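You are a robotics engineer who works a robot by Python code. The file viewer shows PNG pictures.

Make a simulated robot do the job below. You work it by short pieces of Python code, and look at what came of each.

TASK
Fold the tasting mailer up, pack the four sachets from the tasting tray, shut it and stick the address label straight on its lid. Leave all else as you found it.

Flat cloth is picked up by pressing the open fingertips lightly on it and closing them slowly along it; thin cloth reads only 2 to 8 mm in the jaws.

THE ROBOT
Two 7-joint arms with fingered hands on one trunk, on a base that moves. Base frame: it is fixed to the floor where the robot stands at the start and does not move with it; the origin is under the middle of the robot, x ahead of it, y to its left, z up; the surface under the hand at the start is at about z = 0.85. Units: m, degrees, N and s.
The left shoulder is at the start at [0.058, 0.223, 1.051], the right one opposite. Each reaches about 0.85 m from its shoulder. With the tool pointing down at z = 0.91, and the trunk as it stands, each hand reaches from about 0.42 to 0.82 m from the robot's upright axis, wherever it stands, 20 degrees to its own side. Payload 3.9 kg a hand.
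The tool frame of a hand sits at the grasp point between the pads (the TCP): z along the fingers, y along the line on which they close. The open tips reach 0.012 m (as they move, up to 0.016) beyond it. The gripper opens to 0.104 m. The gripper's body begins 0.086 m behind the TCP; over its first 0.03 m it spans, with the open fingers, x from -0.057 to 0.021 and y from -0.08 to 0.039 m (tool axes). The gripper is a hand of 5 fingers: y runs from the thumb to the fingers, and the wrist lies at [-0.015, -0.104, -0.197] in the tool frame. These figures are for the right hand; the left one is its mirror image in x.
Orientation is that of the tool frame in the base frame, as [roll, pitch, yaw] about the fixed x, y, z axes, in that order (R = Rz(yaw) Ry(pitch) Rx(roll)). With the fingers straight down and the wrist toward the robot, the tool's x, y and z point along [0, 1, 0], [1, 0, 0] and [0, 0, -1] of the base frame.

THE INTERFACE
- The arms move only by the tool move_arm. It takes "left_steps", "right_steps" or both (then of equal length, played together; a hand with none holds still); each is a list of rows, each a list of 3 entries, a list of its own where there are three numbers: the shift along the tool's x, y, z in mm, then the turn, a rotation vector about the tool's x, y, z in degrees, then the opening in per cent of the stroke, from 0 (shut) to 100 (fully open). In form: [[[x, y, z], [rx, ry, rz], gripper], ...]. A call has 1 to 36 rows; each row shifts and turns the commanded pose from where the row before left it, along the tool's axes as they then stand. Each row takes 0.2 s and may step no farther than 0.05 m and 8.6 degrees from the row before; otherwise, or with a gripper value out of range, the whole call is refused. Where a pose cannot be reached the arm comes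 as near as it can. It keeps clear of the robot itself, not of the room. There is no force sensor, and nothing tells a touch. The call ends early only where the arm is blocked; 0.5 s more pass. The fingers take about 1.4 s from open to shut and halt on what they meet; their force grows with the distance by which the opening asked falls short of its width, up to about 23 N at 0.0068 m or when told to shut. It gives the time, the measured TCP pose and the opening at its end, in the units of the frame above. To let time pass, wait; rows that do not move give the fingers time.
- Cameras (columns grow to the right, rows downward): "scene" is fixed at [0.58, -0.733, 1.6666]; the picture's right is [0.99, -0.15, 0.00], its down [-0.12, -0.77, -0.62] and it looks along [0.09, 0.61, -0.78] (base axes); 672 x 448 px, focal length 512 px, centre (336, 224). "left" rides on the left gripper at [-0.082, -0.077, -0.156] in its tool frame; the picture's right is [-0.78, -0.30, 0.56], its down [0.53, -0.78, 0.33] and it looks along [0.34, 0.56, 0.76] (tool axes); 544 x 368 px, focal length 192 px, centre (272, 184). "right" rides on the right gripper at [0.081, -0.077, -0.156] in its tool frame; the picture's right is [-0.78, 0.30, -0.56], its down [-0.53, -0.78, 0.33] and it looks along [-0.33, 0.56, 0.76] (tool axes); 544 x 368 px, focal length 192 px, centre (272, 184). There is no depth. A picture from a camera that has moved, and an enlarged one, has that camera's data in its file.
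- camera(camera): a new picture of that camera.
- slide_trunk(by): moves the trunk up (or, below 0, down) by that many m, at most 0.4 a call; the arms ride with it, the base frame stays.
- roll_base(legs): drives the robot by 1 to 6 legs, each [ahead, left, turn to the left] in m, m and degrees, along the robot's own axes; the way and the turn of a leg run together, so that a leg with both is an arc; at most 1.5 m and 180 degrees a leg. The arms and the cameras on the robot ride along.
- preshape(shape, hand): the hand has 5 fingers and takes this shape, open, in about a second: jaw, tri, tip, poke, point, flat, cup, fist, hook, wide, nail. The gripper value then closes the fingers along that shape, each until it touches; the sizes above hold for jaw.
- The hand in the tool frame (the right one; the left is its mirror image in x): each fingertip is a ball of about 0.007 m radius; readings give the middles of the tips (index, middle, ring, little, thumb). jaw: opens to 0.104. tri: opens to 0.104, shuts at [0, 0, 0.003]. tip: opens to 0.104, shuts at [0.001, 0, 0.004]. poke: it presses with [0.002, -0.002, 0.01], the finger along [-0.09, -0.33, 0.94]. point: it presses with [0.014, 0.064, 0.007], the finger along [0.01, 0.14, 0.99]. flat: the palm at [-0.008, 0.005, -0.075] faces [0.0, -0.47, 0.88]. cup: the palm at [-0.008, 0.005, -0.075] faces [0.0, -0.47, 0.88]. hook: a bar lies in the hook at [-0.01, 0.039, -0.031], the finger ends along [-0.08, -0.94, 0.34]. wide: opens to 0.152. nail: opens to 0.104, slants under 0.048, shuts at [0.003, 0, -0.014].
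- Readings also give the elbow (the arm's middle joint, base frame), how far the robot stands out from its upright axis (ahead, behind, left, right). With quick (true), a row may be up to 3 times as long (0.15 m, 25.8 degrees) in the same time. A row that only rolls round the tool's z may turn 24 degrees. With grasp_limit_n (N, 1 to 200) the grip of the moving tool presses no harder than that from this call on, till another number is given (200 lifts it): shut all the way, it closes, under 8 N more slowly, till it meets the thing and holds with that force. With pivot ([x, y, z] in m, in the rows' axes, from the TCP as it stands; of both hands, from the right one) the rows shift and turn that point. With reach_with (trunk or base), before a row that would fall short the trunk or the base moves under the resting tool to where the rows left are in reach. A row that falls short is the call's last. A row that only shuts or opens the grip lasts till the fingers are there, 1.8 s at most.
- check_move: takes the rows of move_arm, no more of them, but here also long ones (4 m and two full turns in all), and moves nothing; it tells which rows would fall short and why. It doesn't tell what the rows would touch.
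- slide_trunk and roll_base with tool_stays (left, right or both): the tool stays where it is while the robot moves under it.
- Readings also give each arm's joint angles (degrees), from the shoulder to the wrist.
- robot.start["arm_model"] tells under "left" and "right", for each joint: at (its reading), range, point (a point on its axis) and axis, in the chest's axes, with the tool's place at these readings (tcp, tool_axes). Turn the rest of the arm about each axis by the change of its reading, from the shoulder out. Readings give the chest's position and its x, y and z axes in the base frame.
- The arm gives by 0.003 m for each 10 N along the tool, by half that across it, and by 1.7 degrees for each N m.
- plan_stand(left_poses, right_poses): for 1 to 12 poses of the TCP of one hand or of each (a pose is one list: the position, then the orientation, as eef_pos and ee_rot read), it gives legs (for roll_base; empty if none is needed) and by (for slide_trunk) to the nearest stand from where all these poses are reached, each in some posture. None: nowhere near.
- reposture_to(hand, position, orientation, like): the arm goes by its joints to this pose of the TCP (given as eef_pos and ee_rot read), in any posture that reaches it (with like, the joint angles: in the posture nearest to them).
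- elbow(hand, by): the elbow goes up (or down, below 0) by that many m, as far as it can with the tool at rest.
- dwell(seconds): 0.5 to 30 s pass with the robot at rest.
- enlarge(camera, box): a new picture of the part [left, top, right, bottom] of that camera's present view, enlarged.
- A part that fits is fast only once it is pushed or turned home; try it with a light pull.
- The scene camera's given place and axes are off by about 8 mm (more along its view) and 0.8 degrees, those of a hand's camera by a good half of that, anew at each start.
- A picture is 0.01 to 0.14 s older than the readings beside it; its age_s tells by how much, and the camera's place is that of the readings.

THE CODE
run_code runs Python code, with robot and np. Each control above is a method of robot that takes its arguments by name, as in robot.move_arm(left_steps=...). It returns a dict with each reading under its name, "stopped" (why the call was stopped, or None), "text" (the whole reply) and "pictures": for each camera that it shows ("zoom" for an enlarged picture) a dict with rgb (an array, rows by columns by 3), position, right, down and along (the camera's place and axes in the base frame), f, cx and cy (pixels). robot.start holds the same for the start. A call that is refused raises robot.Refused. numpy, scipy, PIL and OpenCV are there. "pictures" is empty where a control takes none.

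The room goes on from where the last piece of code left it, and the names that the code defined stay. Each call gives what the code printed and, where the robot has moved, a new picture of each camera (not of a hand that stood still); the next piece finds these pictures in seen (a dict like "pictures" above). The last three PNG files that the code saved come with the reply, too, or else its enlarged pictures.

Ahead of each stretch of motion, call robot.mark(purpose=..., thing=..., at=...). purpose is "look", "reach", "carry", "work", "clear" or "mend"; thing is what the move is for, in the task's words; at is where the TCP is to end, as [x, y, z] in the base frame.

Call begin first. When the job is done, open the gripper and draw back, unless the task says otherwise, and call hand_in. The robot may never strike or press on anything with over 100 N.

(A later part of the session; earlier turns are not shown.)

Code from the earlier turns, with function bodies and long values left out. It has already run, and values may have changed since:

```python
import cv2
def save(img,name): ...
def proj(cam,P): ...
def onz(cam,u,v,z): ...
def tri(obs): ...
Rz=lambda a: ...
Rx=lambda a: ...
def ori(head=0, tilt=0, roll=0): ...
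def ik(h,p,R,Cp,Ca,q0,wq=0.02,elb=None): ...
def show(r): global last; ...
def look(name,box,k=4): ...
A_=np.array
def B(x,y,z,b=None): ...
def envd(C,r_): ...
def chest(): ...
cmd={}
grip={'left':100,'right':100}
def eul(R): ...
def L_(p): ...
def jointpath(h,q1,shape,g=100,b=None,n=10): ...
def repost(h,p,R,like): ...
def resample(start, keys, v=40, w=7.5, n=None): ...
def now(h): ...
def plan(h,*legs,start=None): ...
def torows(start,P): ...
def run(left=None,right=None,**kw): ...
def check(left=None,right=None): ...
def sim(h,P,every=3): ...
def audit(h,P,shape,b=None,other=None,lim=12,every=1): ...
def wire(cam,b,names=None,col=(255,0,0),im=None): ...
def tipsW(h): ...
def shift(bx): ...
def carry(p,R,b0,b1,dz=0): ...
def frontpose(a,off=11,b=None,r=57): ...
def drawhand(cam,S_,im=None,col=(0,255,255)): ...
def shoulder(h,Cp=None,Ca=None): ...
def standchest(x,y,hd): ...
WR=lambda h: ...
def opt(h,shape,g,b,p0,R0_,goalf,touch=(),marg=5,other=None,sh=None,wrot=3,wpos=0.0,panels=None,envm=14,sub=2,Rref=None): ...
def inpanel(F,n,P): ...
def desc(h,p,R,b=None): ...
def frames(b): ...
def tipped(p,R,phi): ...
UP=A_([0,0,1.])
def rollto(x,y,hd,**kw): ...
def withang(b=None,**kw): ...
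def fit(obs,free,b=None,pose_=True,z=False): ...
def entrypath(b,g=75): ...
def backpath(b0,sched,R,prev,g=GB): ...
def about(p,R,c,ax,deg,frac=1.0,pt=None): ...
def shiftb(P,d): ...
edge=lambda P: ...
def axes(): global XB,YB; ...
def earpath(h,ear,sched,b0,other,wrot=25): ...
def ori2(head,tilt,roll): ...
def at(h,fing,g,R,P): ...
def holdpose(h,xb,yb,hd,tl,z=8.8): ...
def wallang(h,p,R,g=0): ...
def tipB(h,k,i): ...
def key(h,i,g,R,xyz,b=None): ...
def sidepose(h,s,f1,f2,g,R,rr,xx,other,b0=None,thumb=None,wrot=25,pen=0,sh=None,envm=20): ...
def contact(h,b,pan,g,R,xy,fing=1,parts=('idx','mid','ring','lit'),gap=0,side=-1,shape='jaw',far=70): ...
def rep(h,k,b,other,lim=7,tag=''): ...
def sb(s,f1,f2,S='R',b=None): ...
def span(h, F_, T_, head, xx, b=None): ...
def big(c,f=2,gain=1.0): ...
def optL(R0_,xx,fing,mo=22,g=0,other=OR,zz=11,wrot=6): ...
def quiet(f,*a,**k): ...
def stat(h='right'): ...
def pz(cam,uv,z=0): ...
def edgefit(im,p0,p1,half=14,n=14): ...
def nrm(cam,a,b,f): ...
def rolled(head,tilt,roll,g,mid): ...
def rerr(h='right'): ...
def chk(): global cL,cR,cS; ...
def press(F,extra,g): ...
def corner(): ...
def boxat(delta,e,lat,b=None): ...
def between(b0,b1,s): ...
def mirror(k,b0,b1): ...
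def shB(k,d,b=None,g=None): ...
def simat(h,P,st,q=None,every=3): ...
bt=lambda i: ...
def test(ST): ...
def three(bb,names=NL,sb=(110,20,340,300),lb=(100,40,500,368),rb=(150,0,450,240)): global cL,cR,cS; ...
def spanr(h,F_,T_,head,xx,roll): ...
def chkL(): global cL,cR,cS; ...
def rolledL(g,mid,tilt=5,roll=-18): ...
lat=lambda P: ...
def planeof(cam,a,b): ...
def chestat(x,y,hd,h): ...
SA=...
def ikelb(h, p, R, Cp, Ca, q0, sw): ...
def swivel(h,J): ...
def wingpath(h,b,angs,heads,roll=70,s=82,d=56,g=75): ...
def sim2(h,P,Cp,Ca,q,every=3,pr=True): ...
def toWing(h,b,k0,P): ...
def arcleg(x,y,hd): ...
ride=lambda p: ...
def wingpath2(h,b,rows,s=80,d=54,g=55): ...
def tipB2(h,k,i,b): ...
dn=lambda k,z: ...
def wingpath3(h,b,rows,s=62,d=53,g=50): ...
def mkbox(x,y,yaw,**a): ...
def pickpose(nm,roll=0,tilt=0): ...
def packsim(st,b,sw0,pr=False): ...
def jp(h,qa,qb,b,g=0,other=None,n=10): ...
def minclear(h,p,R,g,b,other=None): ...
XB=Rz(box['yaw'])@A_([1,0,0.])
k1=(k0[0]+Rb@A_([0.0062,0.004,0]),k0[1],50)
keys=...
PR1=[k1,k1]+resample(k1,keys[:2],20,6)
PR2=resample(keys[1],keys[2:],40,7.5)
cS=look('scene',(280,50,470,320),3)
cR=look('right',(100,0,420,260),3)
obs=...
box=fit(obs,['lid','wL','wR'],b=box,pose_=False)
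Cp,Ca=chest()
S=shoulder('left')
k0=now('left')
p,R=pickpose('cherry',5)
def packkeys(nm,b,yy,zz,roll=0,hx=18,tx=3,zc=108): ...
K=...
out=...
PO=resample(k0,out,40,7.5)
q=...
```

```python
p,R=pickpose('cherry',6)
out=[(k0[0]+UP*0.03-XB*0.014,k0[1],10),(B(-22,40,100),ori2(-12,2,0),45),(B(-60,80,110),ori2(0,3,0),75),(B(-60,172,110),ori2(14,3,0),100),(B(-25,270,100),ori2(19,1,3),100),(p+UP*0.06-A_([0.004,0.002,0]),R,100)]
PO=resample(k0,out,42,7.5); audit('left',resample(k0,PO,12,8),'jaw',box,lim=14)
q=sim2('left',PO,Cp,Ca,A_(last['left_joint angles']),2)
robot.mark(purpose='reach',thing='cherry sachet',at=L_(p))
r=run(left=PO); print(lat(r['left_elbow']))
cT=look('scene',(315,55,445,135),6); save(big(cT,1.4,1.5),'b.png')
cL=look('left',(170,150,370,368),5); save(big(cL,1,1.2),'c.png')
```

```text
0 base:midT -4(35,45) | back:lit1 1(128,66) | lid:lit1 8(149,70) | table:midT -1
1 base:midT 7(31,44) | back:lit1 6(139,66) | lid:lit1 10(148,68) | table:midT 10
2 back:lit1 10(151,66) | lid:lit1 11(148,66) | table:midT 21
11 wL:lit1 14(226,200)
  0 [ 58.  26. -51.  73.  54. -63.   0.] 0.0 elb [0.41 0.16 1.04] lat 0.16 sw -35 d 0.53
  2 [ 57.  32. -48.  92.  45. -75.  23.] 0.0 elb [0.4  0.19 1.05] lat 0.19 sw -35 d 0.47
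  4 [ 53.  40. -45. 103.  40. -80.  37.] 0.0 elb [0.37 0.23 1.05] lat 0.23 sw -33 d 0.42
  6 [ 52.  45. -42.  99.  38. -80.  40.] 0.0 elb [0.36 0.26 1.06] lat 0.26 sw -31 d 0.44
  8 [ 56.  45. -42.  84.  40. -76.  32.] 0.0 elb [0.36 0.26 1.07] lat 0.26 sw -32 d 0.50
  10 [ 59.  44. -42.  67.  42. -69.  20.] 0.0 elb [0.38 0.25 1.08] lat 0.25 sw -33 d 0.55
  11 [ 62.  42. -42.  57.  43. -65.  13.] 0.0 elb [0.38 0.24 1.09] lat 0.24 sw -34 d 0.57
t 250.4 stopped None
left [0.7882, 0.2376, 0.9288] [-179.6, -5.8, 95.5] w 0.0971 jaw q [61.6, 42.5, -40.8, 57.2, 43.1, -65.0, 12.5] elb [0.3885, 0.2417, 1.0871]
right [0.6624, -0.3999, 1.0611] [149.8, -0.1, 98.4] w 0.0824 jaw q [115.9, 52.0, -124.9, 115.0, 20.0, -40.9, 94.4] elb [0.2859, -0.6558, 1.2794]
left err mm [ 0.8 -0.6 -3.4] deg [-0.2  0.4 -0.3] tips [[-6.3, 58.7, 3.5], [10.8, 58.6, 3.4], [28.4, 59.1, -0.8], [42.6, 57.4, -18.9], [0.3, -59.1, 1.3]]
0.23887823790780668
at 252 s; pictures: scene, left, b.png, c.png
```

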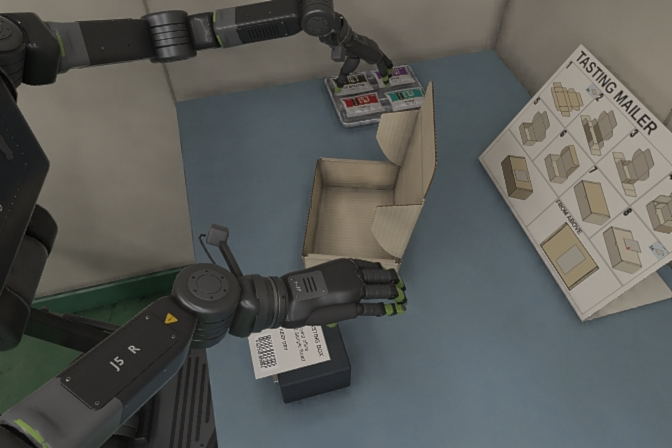

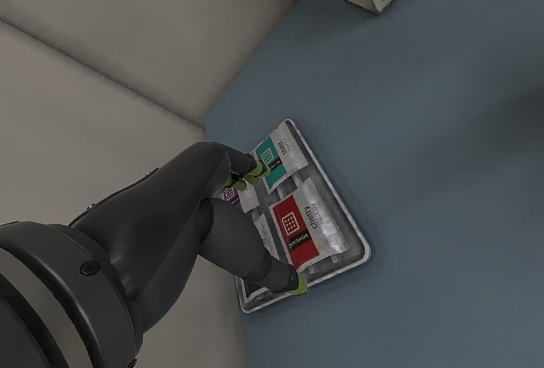

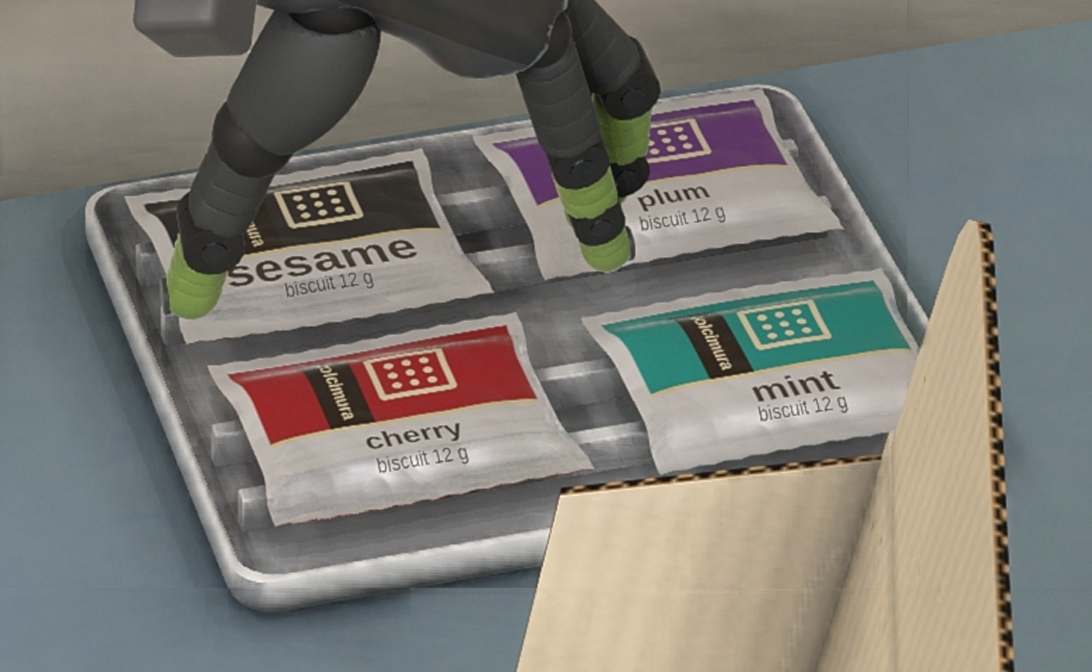

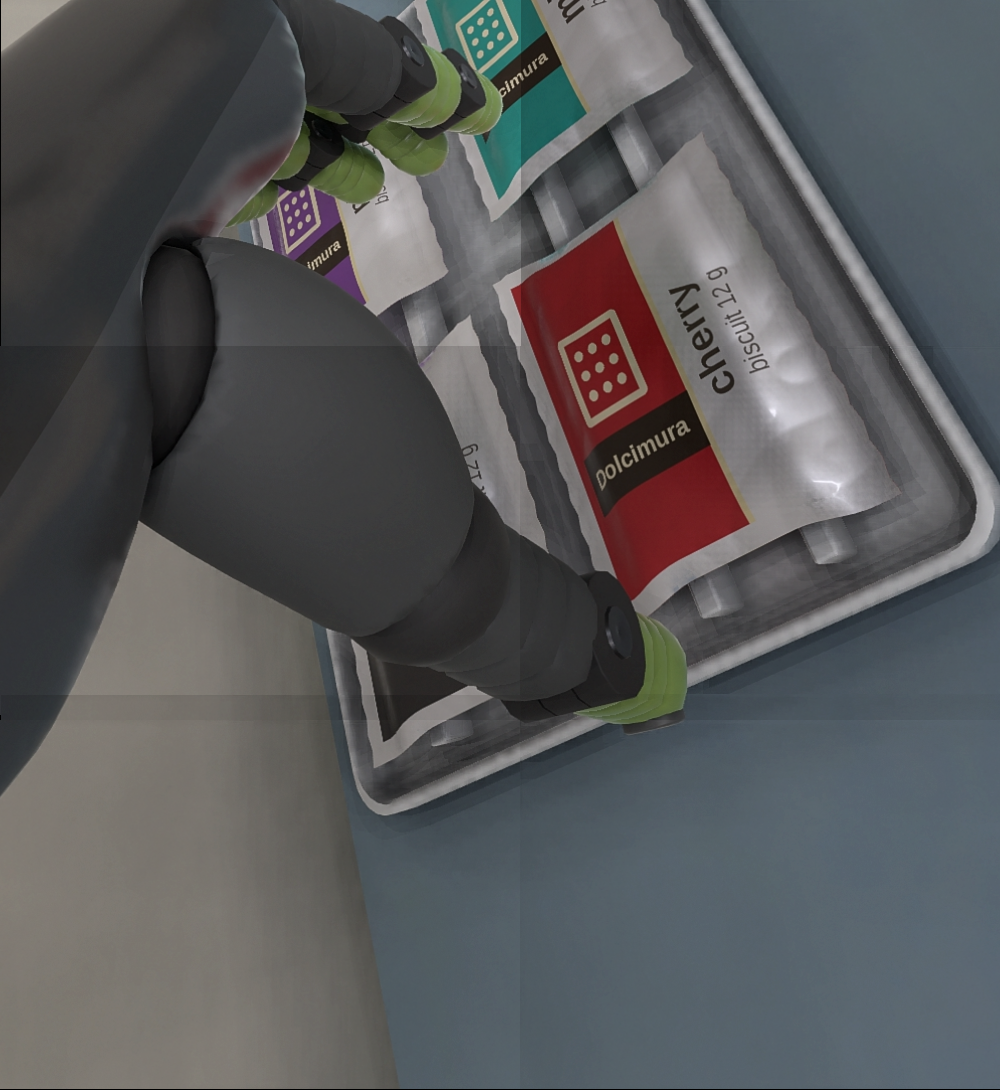

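```python
pts={'chNR':((274,525),(901,496)),'chFR':((594,468),(700,132)),'chFL':((518,313),(494,284)),'logo':((410,373),(603,367)),'miNR':((660,473),(691,68)),'miNL':((582,316),(491,221)),'seNL':((125,195),(374,768)),'seFR':((494,292),(470,314)),'plNR':((542,279),(447,272)),'rib1':((239,497),(838,541)),'rib2':((213,431),(722,594)),'rimNR':((250,573),(975,540)),'rimNL':((98,195),(372,805))}
T3={}
for k,(a,b_) in pts.items():
    P,res=tri([(cT,a[0]/1.4,a[1]/1.4),(cL,*b_)]); T3[k]=P; print(k,P.round(4),round(res[0]*1000,1))
tw=tipsW('left'); print(tw.round(4)); print(proj(cT,tw)*1.4); print(proj(cL,tw))
```

```text
chNR [0.7467 0.1966 0.8732] 0.2
chFR [0.8403 0.2069 0.8733] 0.0
chFL [0.8329 0.2792 0.8733] 0.2
logo [0.7948 0.2492 0.8793] 0.1
miNR [0.8587 0.2031 0.8722] 0.0
miNL [0.8513 0.2751 0.8731] 0.2
seNL [0.727  0.3502 0.8758] 0.3
seFR [0.8277 0.2888 0.8744] 0.1
plNR [0.8435 0.2939 0.8738] 0.3
rib1 [0.7412 0.2132 0.8706] 1.9
rib2 [0.7384 0.2415 0.8717] 2.1
rimNR [0.7375 0.1897 0.8628] 1.1
rimNL [0.7194 0.3561 0.8726] 0.1
[[0.8472 0.2374 0.9243]
 [0.8454 0.2543 0.9261]
 [0.8443 0.2714 0.9321]
 [0.8416 0.2834 0.9515]
 [0.7293 0.2323 0.9279]]
[[608.3214 250.745 ]
 [589.9604 209.3817]
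 [574.9149 155.7005]
 [561.1849  71.9705]
 [193.864  291.6204]]
[[469.7607 107.7736]
 [414.0889 148.3453]
 [347.4274 180.5298]
 [249.2117 193.5957]
 [626.5085 669.4613]]
at 252 s; pictures: none, as the robot has not moved
```

```python
cT0=cT
SAy={}
for k,v in S.items() if isinstance(S,dict) else {'cherry':[(313,600),(680,535),(592,358),(238,417)],'sesame':[(213,393),(565,333),(486,171),(143,223)],'mint':[(755,541),(1110,482),(1012,306),(665,361)],'plum':[(620,319),(965,261),(875,101),(541,153)]}.items():
    P=A_([onz(cT,u/1.6,w/1.6,0.8732) for u,w in v]); SA[k]=P.mean(0); SAy[k]=np.degrees(np.arctan2(*(P[1]+P[2]-P[0]-P[3])[[1,0]])); print(k,SA[k].round(4),round(SAy[k],1))
def pickpose(nm,roll=6,tilt=1.2,dx=-0.002):
    R=ori(SAy[nm],tilt,roll); return SA[nm]+Rz(SAy[nm])@A_([dx,0.0025,0.0002])-R@A_([0.001,0,0.003]),R
p,R=pickpose('cherry'); errL=A_([0.0008,-0.0006,-0.003])
kp=(p-errL,R,100)
P=[(kp[0]+UP*0.035,R,100),(kp[0]+UP*0.015,R,100),(kp[0]+UP*0.005,R,100),kp]
robot.mark(purpose='reach',thing='cherry sachet',at=L_(p))
r=run(left=P); print(tipsW('left').round(4))
cT=look('scene',(315,55,445,135),6); save(big(cT,1.4,1.5),'b.png')
cL=look('left',(190,120,350,320),5); save(big(cL,1,1.2),'c.png')
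```

```text
cherry [0.7899 0.2382 0.8732] 6.0
sesame [0.7779 0.3219 0.8732] 5.7
mint [0.9017 0.2428 0.8732] 5.2
plum [0.8876 0.336  0.8732] 5.8
t 254.2 stopped None
left [0.786, 0.2393, 0.8787] [179.1, -6.1, 96.1] w 0.0971 jaw q [57.3, 41.9, -42.9, 55.4, 41.9, -57.5, 15.0] elb [0.3765, 0.241, 1.0729]
right [0.6624, -0.4001, 1.0611] [149.8, -0.1, 98.4] w 0.0824 jaw q [115.9, 52.0, -124.9, 114.9, 20.0, -40.8, 94.4] elb [0.2859, -0.6558, 1.2794]
left err mm [-0.9 -0.5 -0.6] deg [0.1 0.3 0.1] tips [[-6.3, 58.7, 3.5], [10.8, 58.6, 3.4], [28.4, 59.1, -0.8], [42.6, 57.4, -18.9], [0.3, -59.1, 1.3]]
[[0.8451 0.2396 0.8755]
 [0.8431 0.2565 0.8774]
 [0.8418 0.2735 0.8834]
 [0.8385 0.2854 0.9029]
 [0.7272 0.2336 0.8765]]
at 256 s; pictures: scene, left, b.png, c.png
```

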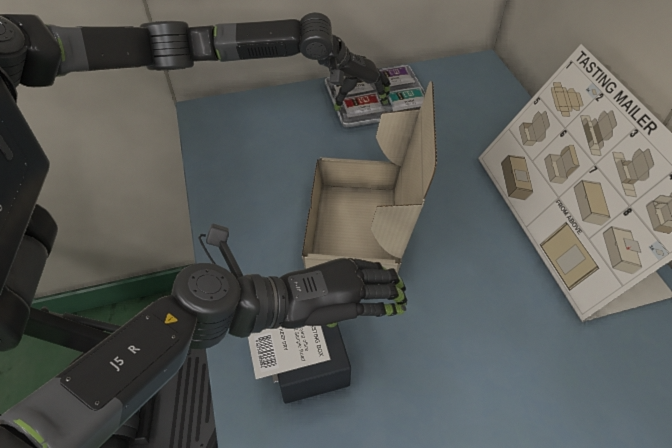

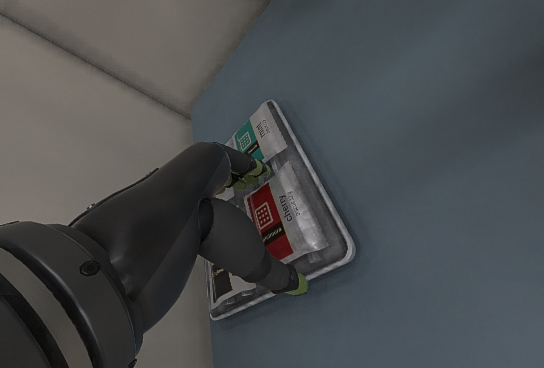

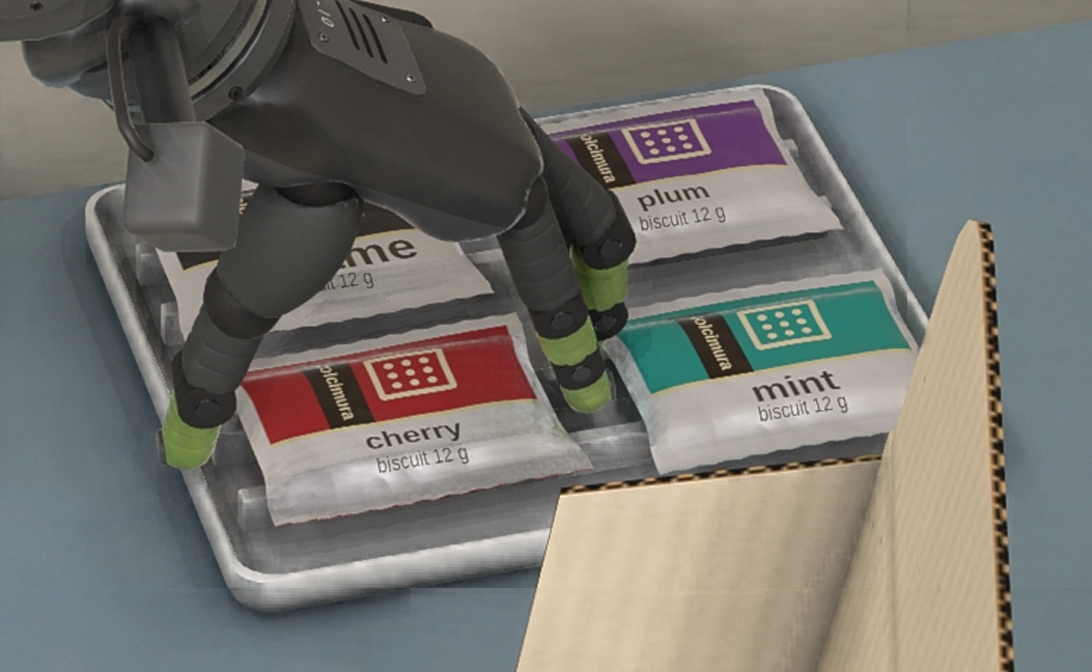

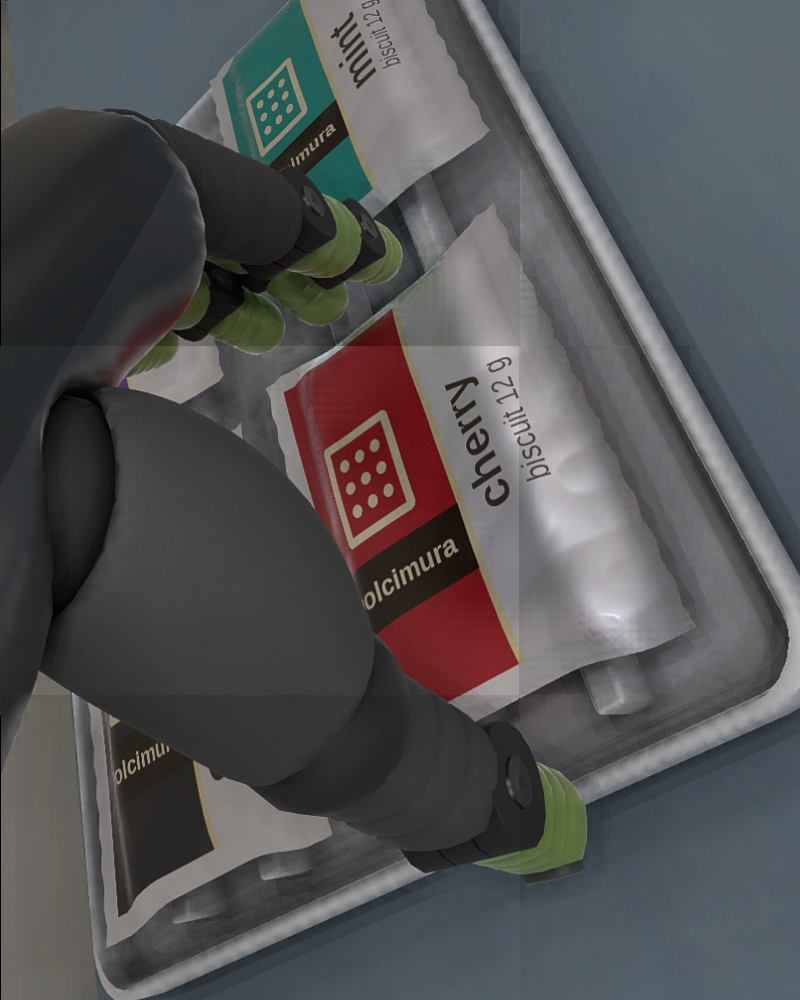

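```python
pg=kp[0]+A_([0.003,0,-0.0028])
robot.mark(purpose='reach',thing='cherry sachet',at=L_(pg))
r=run(left=[(pg,R,96),(pg,R,80)],grasp_limit_n=6); print(tipsW('left').round(4))
robot.mark(purpose='carry',thing='cherry sachet',at=L_(B(-2,-42,12)))
r=run(left=[(pg+UP*0.006,R,80),(pg+UP*0.02,R,80),(pg+UP*0.045+A_([-0.002,-0.008,0]),R,80)])
cT=look('scene',(315,35,445,135),6); save(big(cT,1.4,1.5),'b.png')
cL=look('left',(190,120,350,320),5); save(big(cL,1,1.2),'c.png')
```

```text
t 257.0 stopped None
left [0.7899, 0.2393, 0.8779] [179.0, -6.1, 96.1] w 0.0887 jaw q [57.7, 41.4, -42.9, 54.0, 41.9, -56.9, 14.4] elb [0.3799, 0.238, 1.0716]
right [0.6622, -0.4003, 1.0612] [149.7, -0.1, 98.3] w 0.0824 jaw q [115.9, 52.0, -124.9, 114.9, 20.0, -40.8, 94.4] elb [0.2859, -0.6558, 1.2794]
left err mm [-0.  -0.5  1.4] deg [0.1 0.2 0.1] tips [[-6.3, 54.3, 3.5], [11.1, 52.6, 3.5], [26.9, 47.6, -0.5], [42.6, 49.2, -15.2], [0.4, -49.2, 3.2]]
[[0.8446 0.2391 0.8747]
 [0.8411 0.2561 0.8765]
 [0.8344 0.2708 0.8821]
 [0.8342 0.2849 0.8984]
 [0.741  0.2349 0.8739]]
t 258.1 stopped None
left [0.7876, 0.2326, 0.9228] [179.1, -6.2, 96.3] w 0.0852 jaw q [60.1, 43.1, -42.1, 59.7, 41.9, -63.6, 15.9] elb [0.3791, 0.2464, 1.0854]
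right [0.6622, -0.4002, 1.0612] [149.7, -0.1, 98.3] w 0.0824 jaw q [115.9, 52.0, -124.9, 114.9, 20.0, -40.8, 94.4] elb [0.2859, -0.6558, 1.2794]
left err mm [-0.3  0.8  1.3] deg [0.2 0.3 0.3] tips [[-6.0, 48.4, 4.1], [11.5, 48.2, 3.8], [27.1, 49.0, 0.4], [42.4, 49.0, -15.0], [-0.2, -49.2, 4.3]]
at 258 s; pictures: scene, left, b.png, c.png
```

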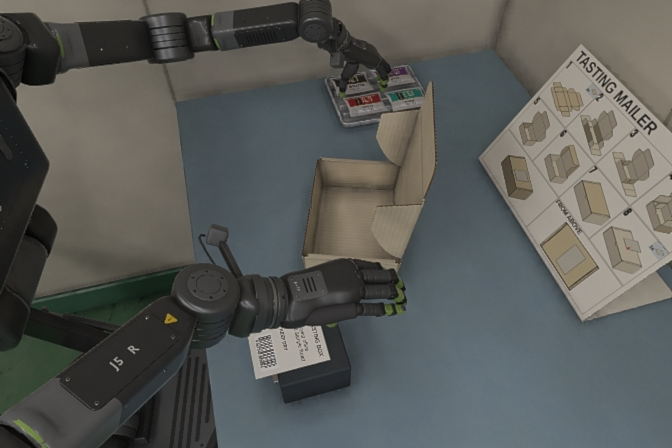

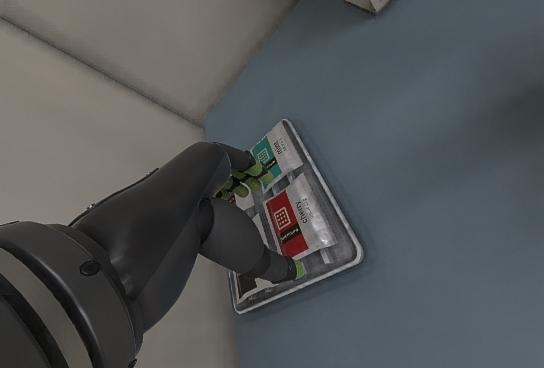

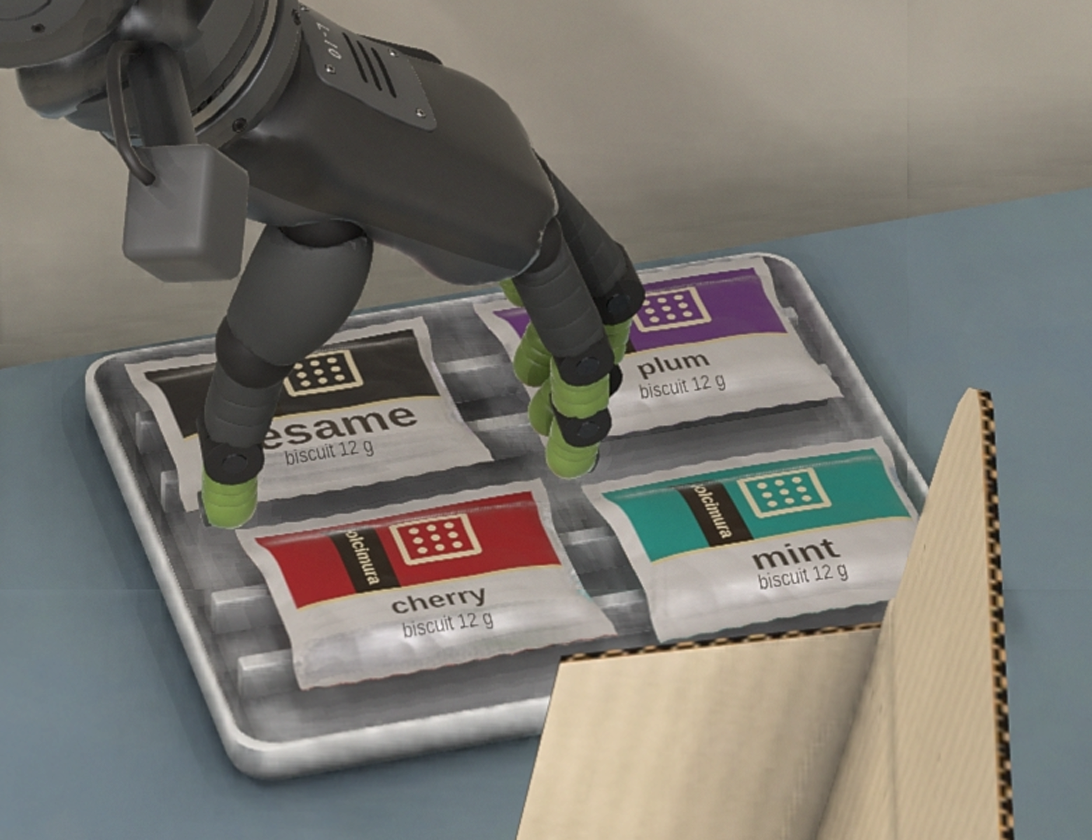

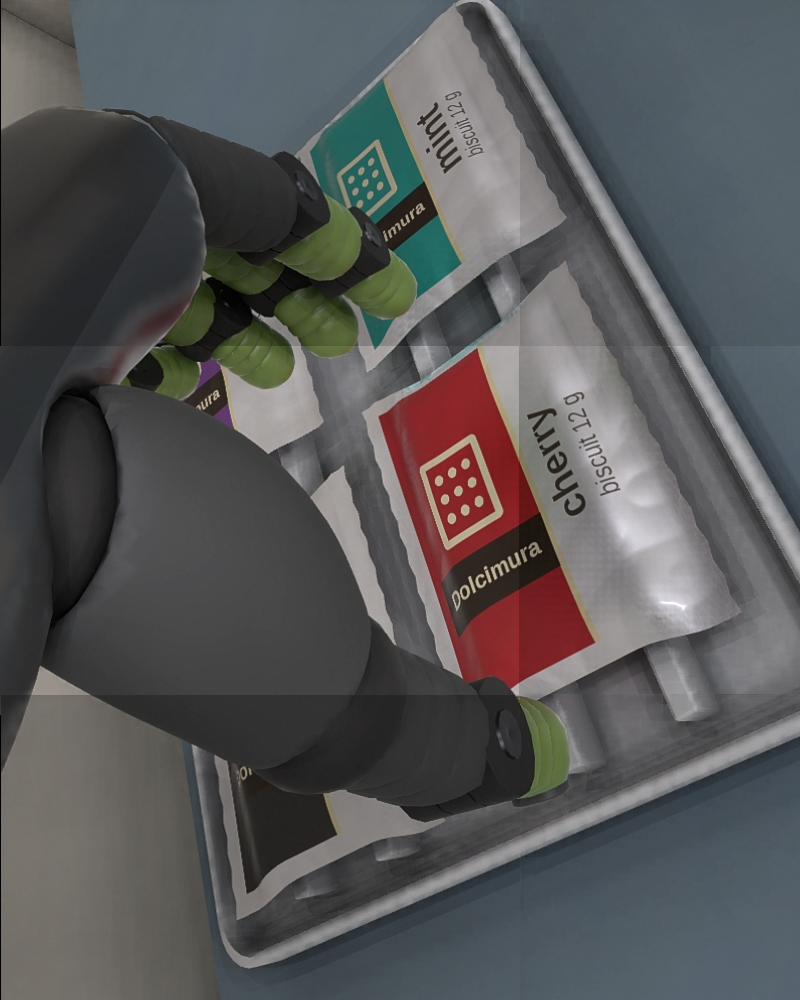

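```python
robot.mark(purpose='mend',thing='cherry sachet',at=L_(pg))
r=robot.preshape(shape='tip',hand='left'); show(r); grip['left']=100; print((A_(r['left_fingertips'])*1000).round(1)); print(tipsW('left').round(4))
P=A_([onz(cT,u/1.4,w/1.4,0.8732) for u,w in[(301,689),(618,633),(543,479),(237,530)]]); print(P.round(4),P.mean(0))
SA['cherry']=P.mean(0); SAy['cherry']=np.degrees(np.arctan2(*(P[1]+P[2]-P[0]-P[3])[[1,0]])); print(SAy)
# refine heights with both left pictures
print(tri([(cT,301/1.4,689/1.4),(cL,739,610)]),tri([(cT,543/1.4,479/1.4),(cL,362,411)]),tri([(cT,618/1.4,633/1.4),(cL,566,259)]))
cT2=look('scene',(315,35,445,135),6); save(big(cT2,1.4,1.5),'b.png')
cL2=look('left',(190,120,350,320),5); im=big(cL2,1,1.2)
for u,v in proj(cL2,tipsW('left')): cv2.drawMarker(im,(int(u),int(v)),(255,0,0),cv2.MARKER_CROSS,12,1)
save(im,'c.png')
```

```text
t 259.0 stopped None
left [0.7876, 0.2326, 0.9224] [179.1, -6.2, 96.2] w 0.1014 tip q [60.1, 43.1, -42.1, 59.7, 41.9, -63.6, 15.9] elb [0.3791, 0.2464, 1.0854]
right [0.6624, -0.4001, 1.0611] [149.8, -0.1, 98.4] w 0.0824 jaw q [115.9, 52.0, -124.9, 115.0, 20.0, -40.8, 94.4] elb [0.2859, -0.6558, 1.2794]
[[  0.4  55.6   3.5]
 [  8.7  -2.7 -46.2]
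 [ 24.5  -6.8 -51.4]
 [ 37.2  -8.9 -57. ]
 [ -0.1 -58.5   2.1]]
[[0.8428 0.2393 0.9198]
 [0.7838 0.2359 0.9692]
 [0.778  0.2505 0.976 ]
 [0.7745 0.2622 0.9829]
 [0.7295 0.2265 0.9194]]
[[0.7543 0.1972 0.8732]
 [0.8474 0.2072 0.8732]
 [0.8406 0.2794 0.8732]
 [0.7479 0.2698 0.8732]] [0.7975 0.2384 0.8732]
{'cherry': np.float64(6.016267110355783), 'sesame': np.float64(5.705411497878188), 'mint': np.float64(5.2120893884837205), 'plum': np.float64(5.808077838490346)}
(array([0.7549, 0.1977, 0.8728]), [np.float64(0.0005180862221148492), np.float64(0.0005180862221146005)]) (array([0.8405, 0.2796, 0.8727]), [np.float64(0.00033572269509814885), np.float64(0.00033572269509818696)]) (array([0.8468, 0.2061, 0.8738]), [np.float64(0.00039004869649968897), np.float64(0.00039004869649969596)])
at 259 s; pictures: scene, left, b.png, c.png
```

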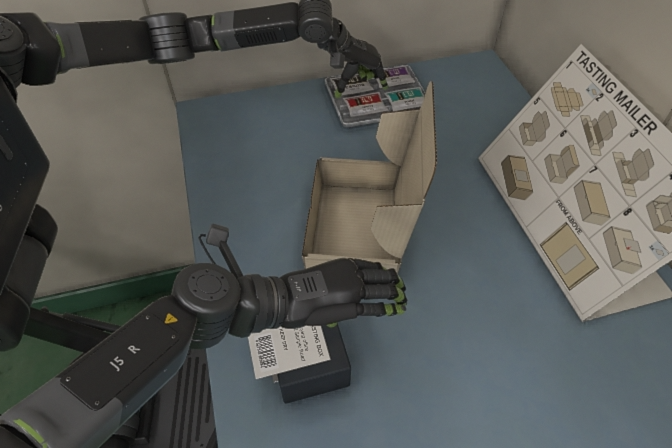

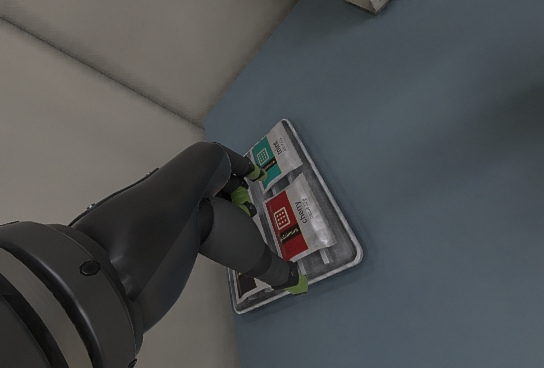

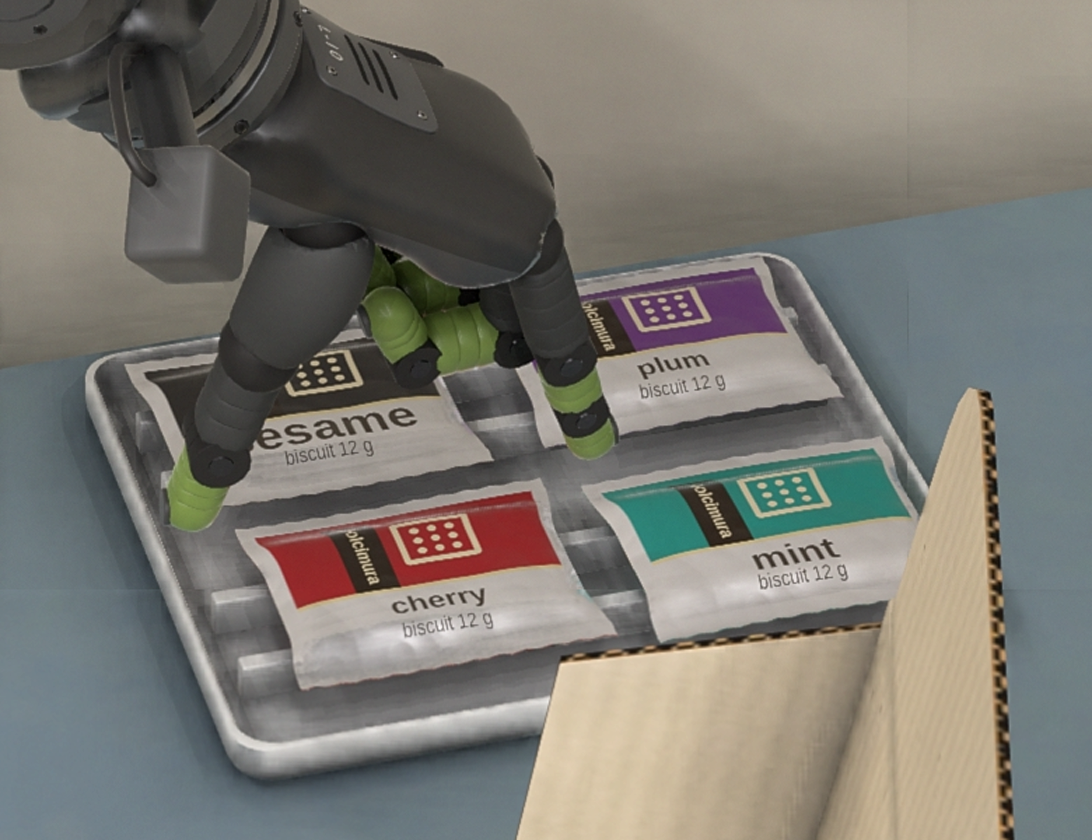

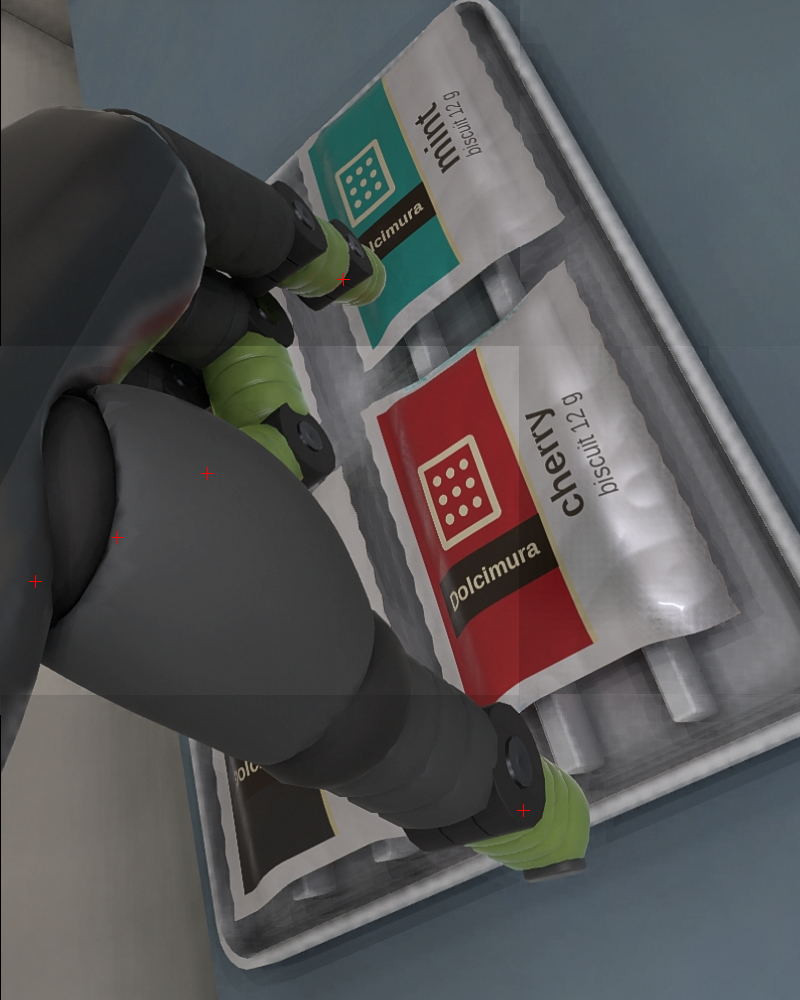

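```python
Rc=ori(6.0,0,3)
def tippose(nm,R,idx_x,z,y=0):
    # index tip centre at idx_x along the sachet axis from its centre
    t=SA[nm]+Rz(SAy[nm])@A_([idx_x,y,0]); t[2]=z; return t-R@A_([0.0003,0.0565,0.0035])
errL=A_([-0.0003,0.0,0.001])
P=[(tippose('cherry',Rc,0.0525,0.898)-errL,Rc,100),(tippose('cherry',Rc,0.0525,0.883)-errL,Rc,98),(tippose('cherry',Rc,0.0535,0.877)-errL,Rc,95),(tippose('cherry',Rc,0.0545,0.8735)-errL,Rc,93),(tippose('cherry',Rc,0.0555,0.8715)-errL,Rc,92)]
robot.mark(purpose='reach',thing='cherry sachet',at=L_(P[-1][0]))
r=run(left=P,grasp_limit_n=5); print(tipsW('left')[[0,4]].round(4))
cT=look('scene',(325,70,425,130),6); save(big(cT,1.8,1.5),'a.png')
cL=look('left',(210,120,350,310),5); save(big(cL,1,1.2),'c.png')
```

```text
t 260.5 stopped None
left [0.7967, 0.2378, 0.8742] [-179.8, -3.1, 96.0] w 0.0943 tip q [59.1, 39.2, -40.8, 48.4, 45.0, -56.2, 10.0] elb [0.3895, 0.2298, 1.0724]
right [0.6624, -0.4001, 1.0611] [149.8, -0.1, 98.3] w 0.0824 jaw q [115.9, 52.0, -124.9, 115.0, 20.0, -40.8, 94.4] elb [0.2859, -0.6558, 1.2794]
left err mm [-0.2 -0.   0.2] deg [0.1 0.2 0. ] tips [[-0.5, 54.5, 3.7], [9.6, -2.7, -47.3], [24.4, -7.4, -54.6], [36.4, -7.3, -62.6], [0.0, -55.8, 3.3]]
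[[0.8509 0.2432 0.8703]
 [0.7412 0.2321 0.8711]]
at 261 s; pictures: scene, left, a.png, c.png
```

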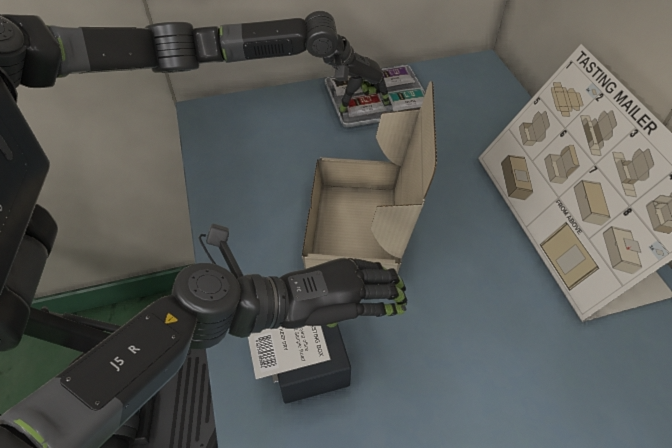

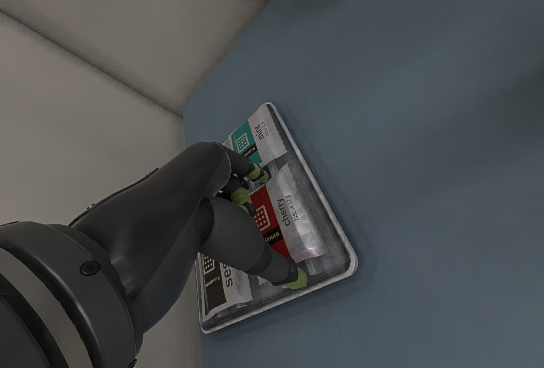

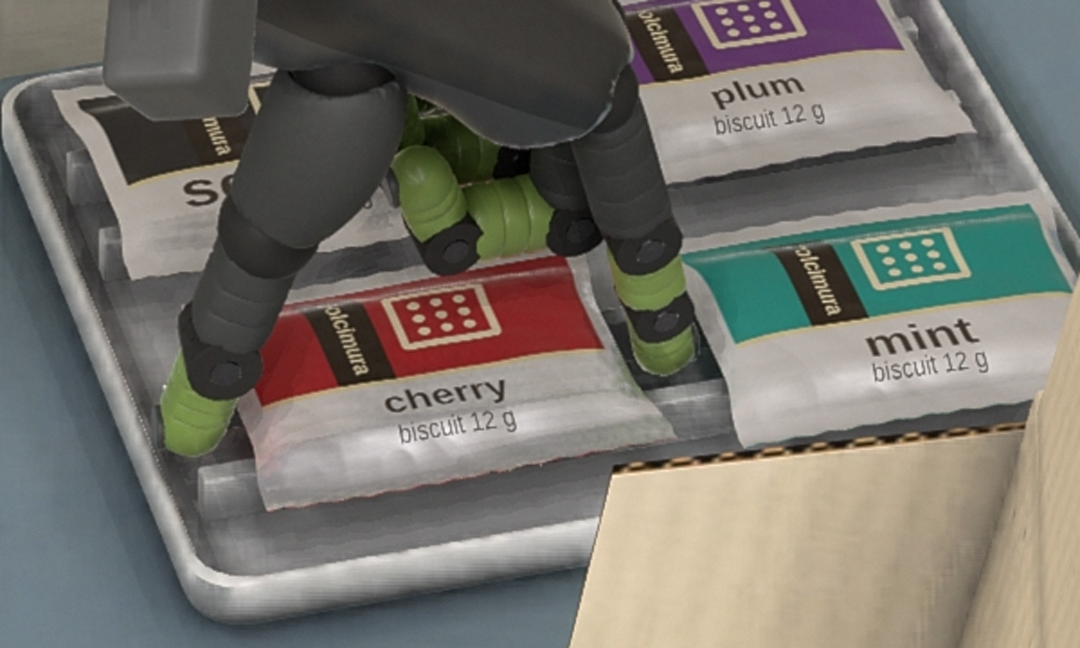

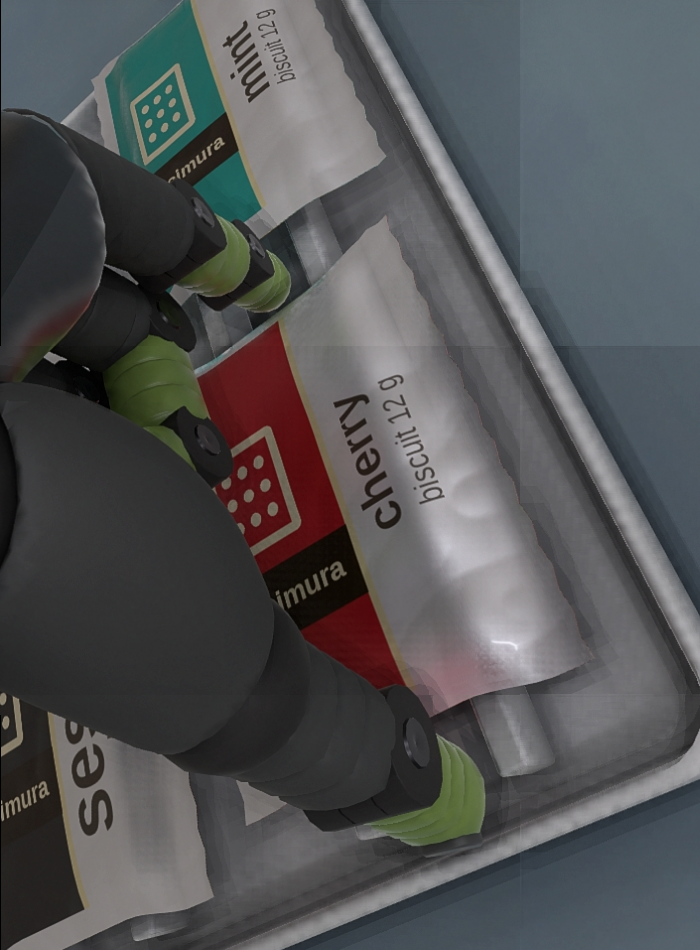

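```python
k=now('left'); kc=(k[0]+A_([0.001,0,-0.001]),k[1],0)
robot.mark(purpose='reach',thing='cherry sachet',at=L_(kc[0]))
r=run(left=[(kc[0],kc[1],90),kc],grasp_limit_n=5); print(tipsW('left')[[0,4]].round(4))
cT=look('scene',(325,70,425,130),6); save(big(cT,1.8,1.5),'a.png')
cL=look('left',(210,120,350,310),5); save(big(cL,1,1.2),'c.png')
```

```text
t 261.4 stopped None
left [0.797, 0.2376, 0.8742] [-179.8, -3.1, 96.0] w 0.0907 tip q [59.1, 39.2, -40.8, 48.2, 45.0, -56.1, 9.9] elb [0.3895, 0.2298, 1.0724]
right [0.6621, -0.4002, 1.0612] [149.7, -0.1, 98.5] w 0.0824 jaw q [115.9, 52.0, -124.9, 115.0, 19.9, -40.8, 94.4] elb [0.2859, -0.6558, 1.2794]
left err mm [-0.9 -0.2  1.2] deg [0.1 0.2 0. ] tips [[-0.7, 49.2, 4.6], [8.7, -3.2, -49.9], [25.0, -7.1, -57.8], [35.7, -8.3, -64.2], [-0.1, -52.7, 3.1]]
[[0.846  0.2423 0.8694]
 [0.7446 0.2321 0.8713]]
at 261 s; pictures: scene, left, a.png, c.png
```

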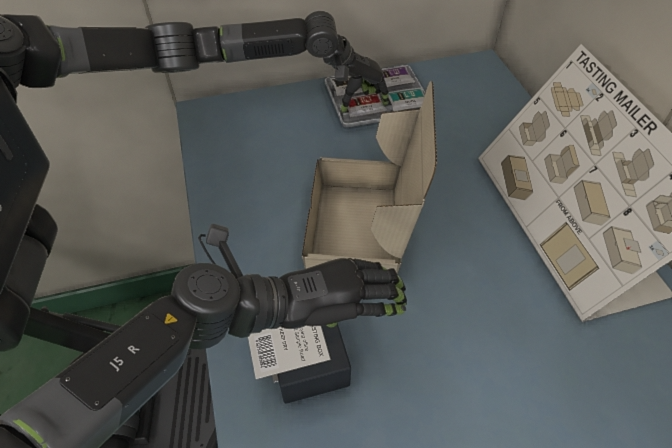

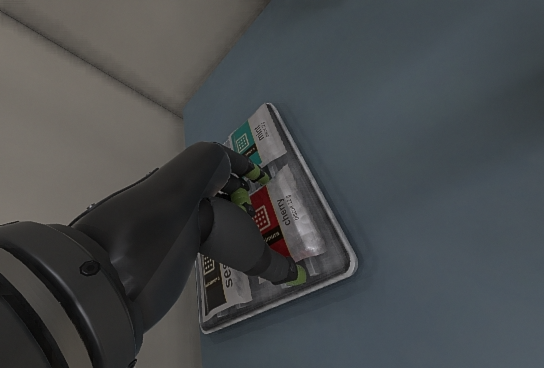

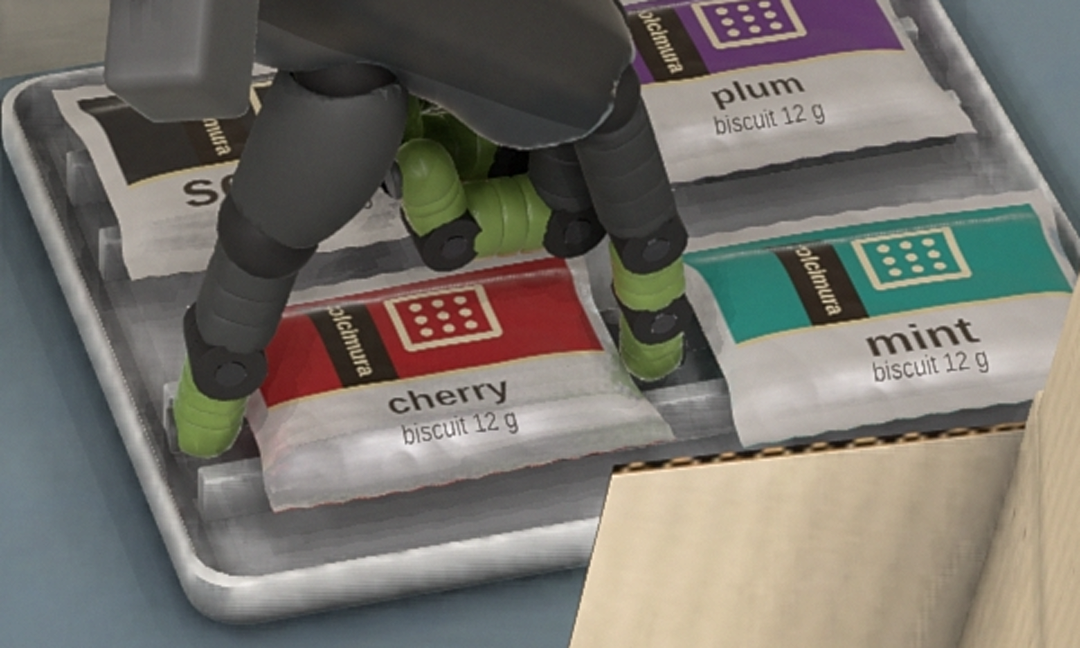

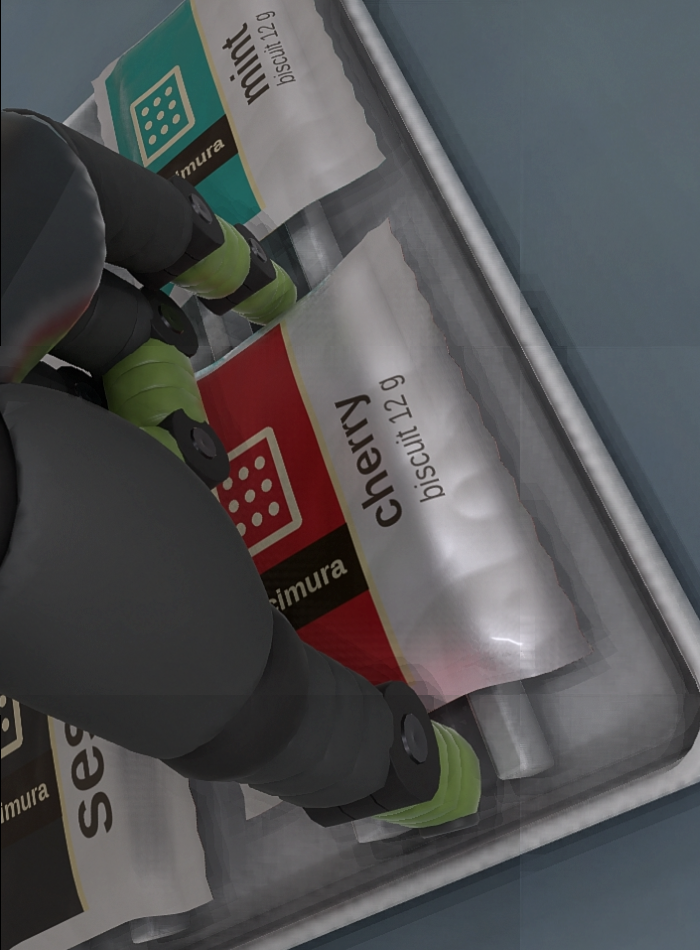

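```python
robot.mark(purpose='carry',thing='cherry sachet',at=L_(B(-2,-42,12)))
r=run(left=[(kc[0]+UP*z,kc[1],0) for z in(0.004,0.012,0.026)]); print(tipsW('left')[[0,4]].round(4))
cT=look('scene',(325,55,425,130),6); save(big(cT,1.8,1.5),'a.png')
cL=look('left',(210,120,350,310),5); save(big(cL,1,1.2),'c.png')
```

```text
t 262.5 stopped None
left [0.7996, 0.2377, 0.9002] [-179.8, -3.1, 96.1] w 0.0874 tip q [60.9, 40.0, -40.4, 50.2, 45.0, -59.4, 10.2] elb [0.3896, 0.2328, 1.0795]
right [0.6622, -0.4001, 1.0612] [149.7, -0.1, 98.5] w 0.0824 jaw q [115.9, 52.0, -124.9, 115.0, 19.9, -40.8, 94.4] elb [0.2859, -0.6558, 1.2794]
left err mm [ 1.7 -0.1  1.2] deg [0.1 0.2 0.1] tips [[-0.2, 47.9, 4.8], [8.5, -3.0, -56.2], [25.2, -5.9, -63.9], [37.1, -6.9, -69.8], [0.3, -49.5, 2.9]]
[[0.8472 0.2429 0.8952]
 [0.7503 0.2329 0.8975]]
at 263 s; pictures: scene, left, a.png, c.png
```

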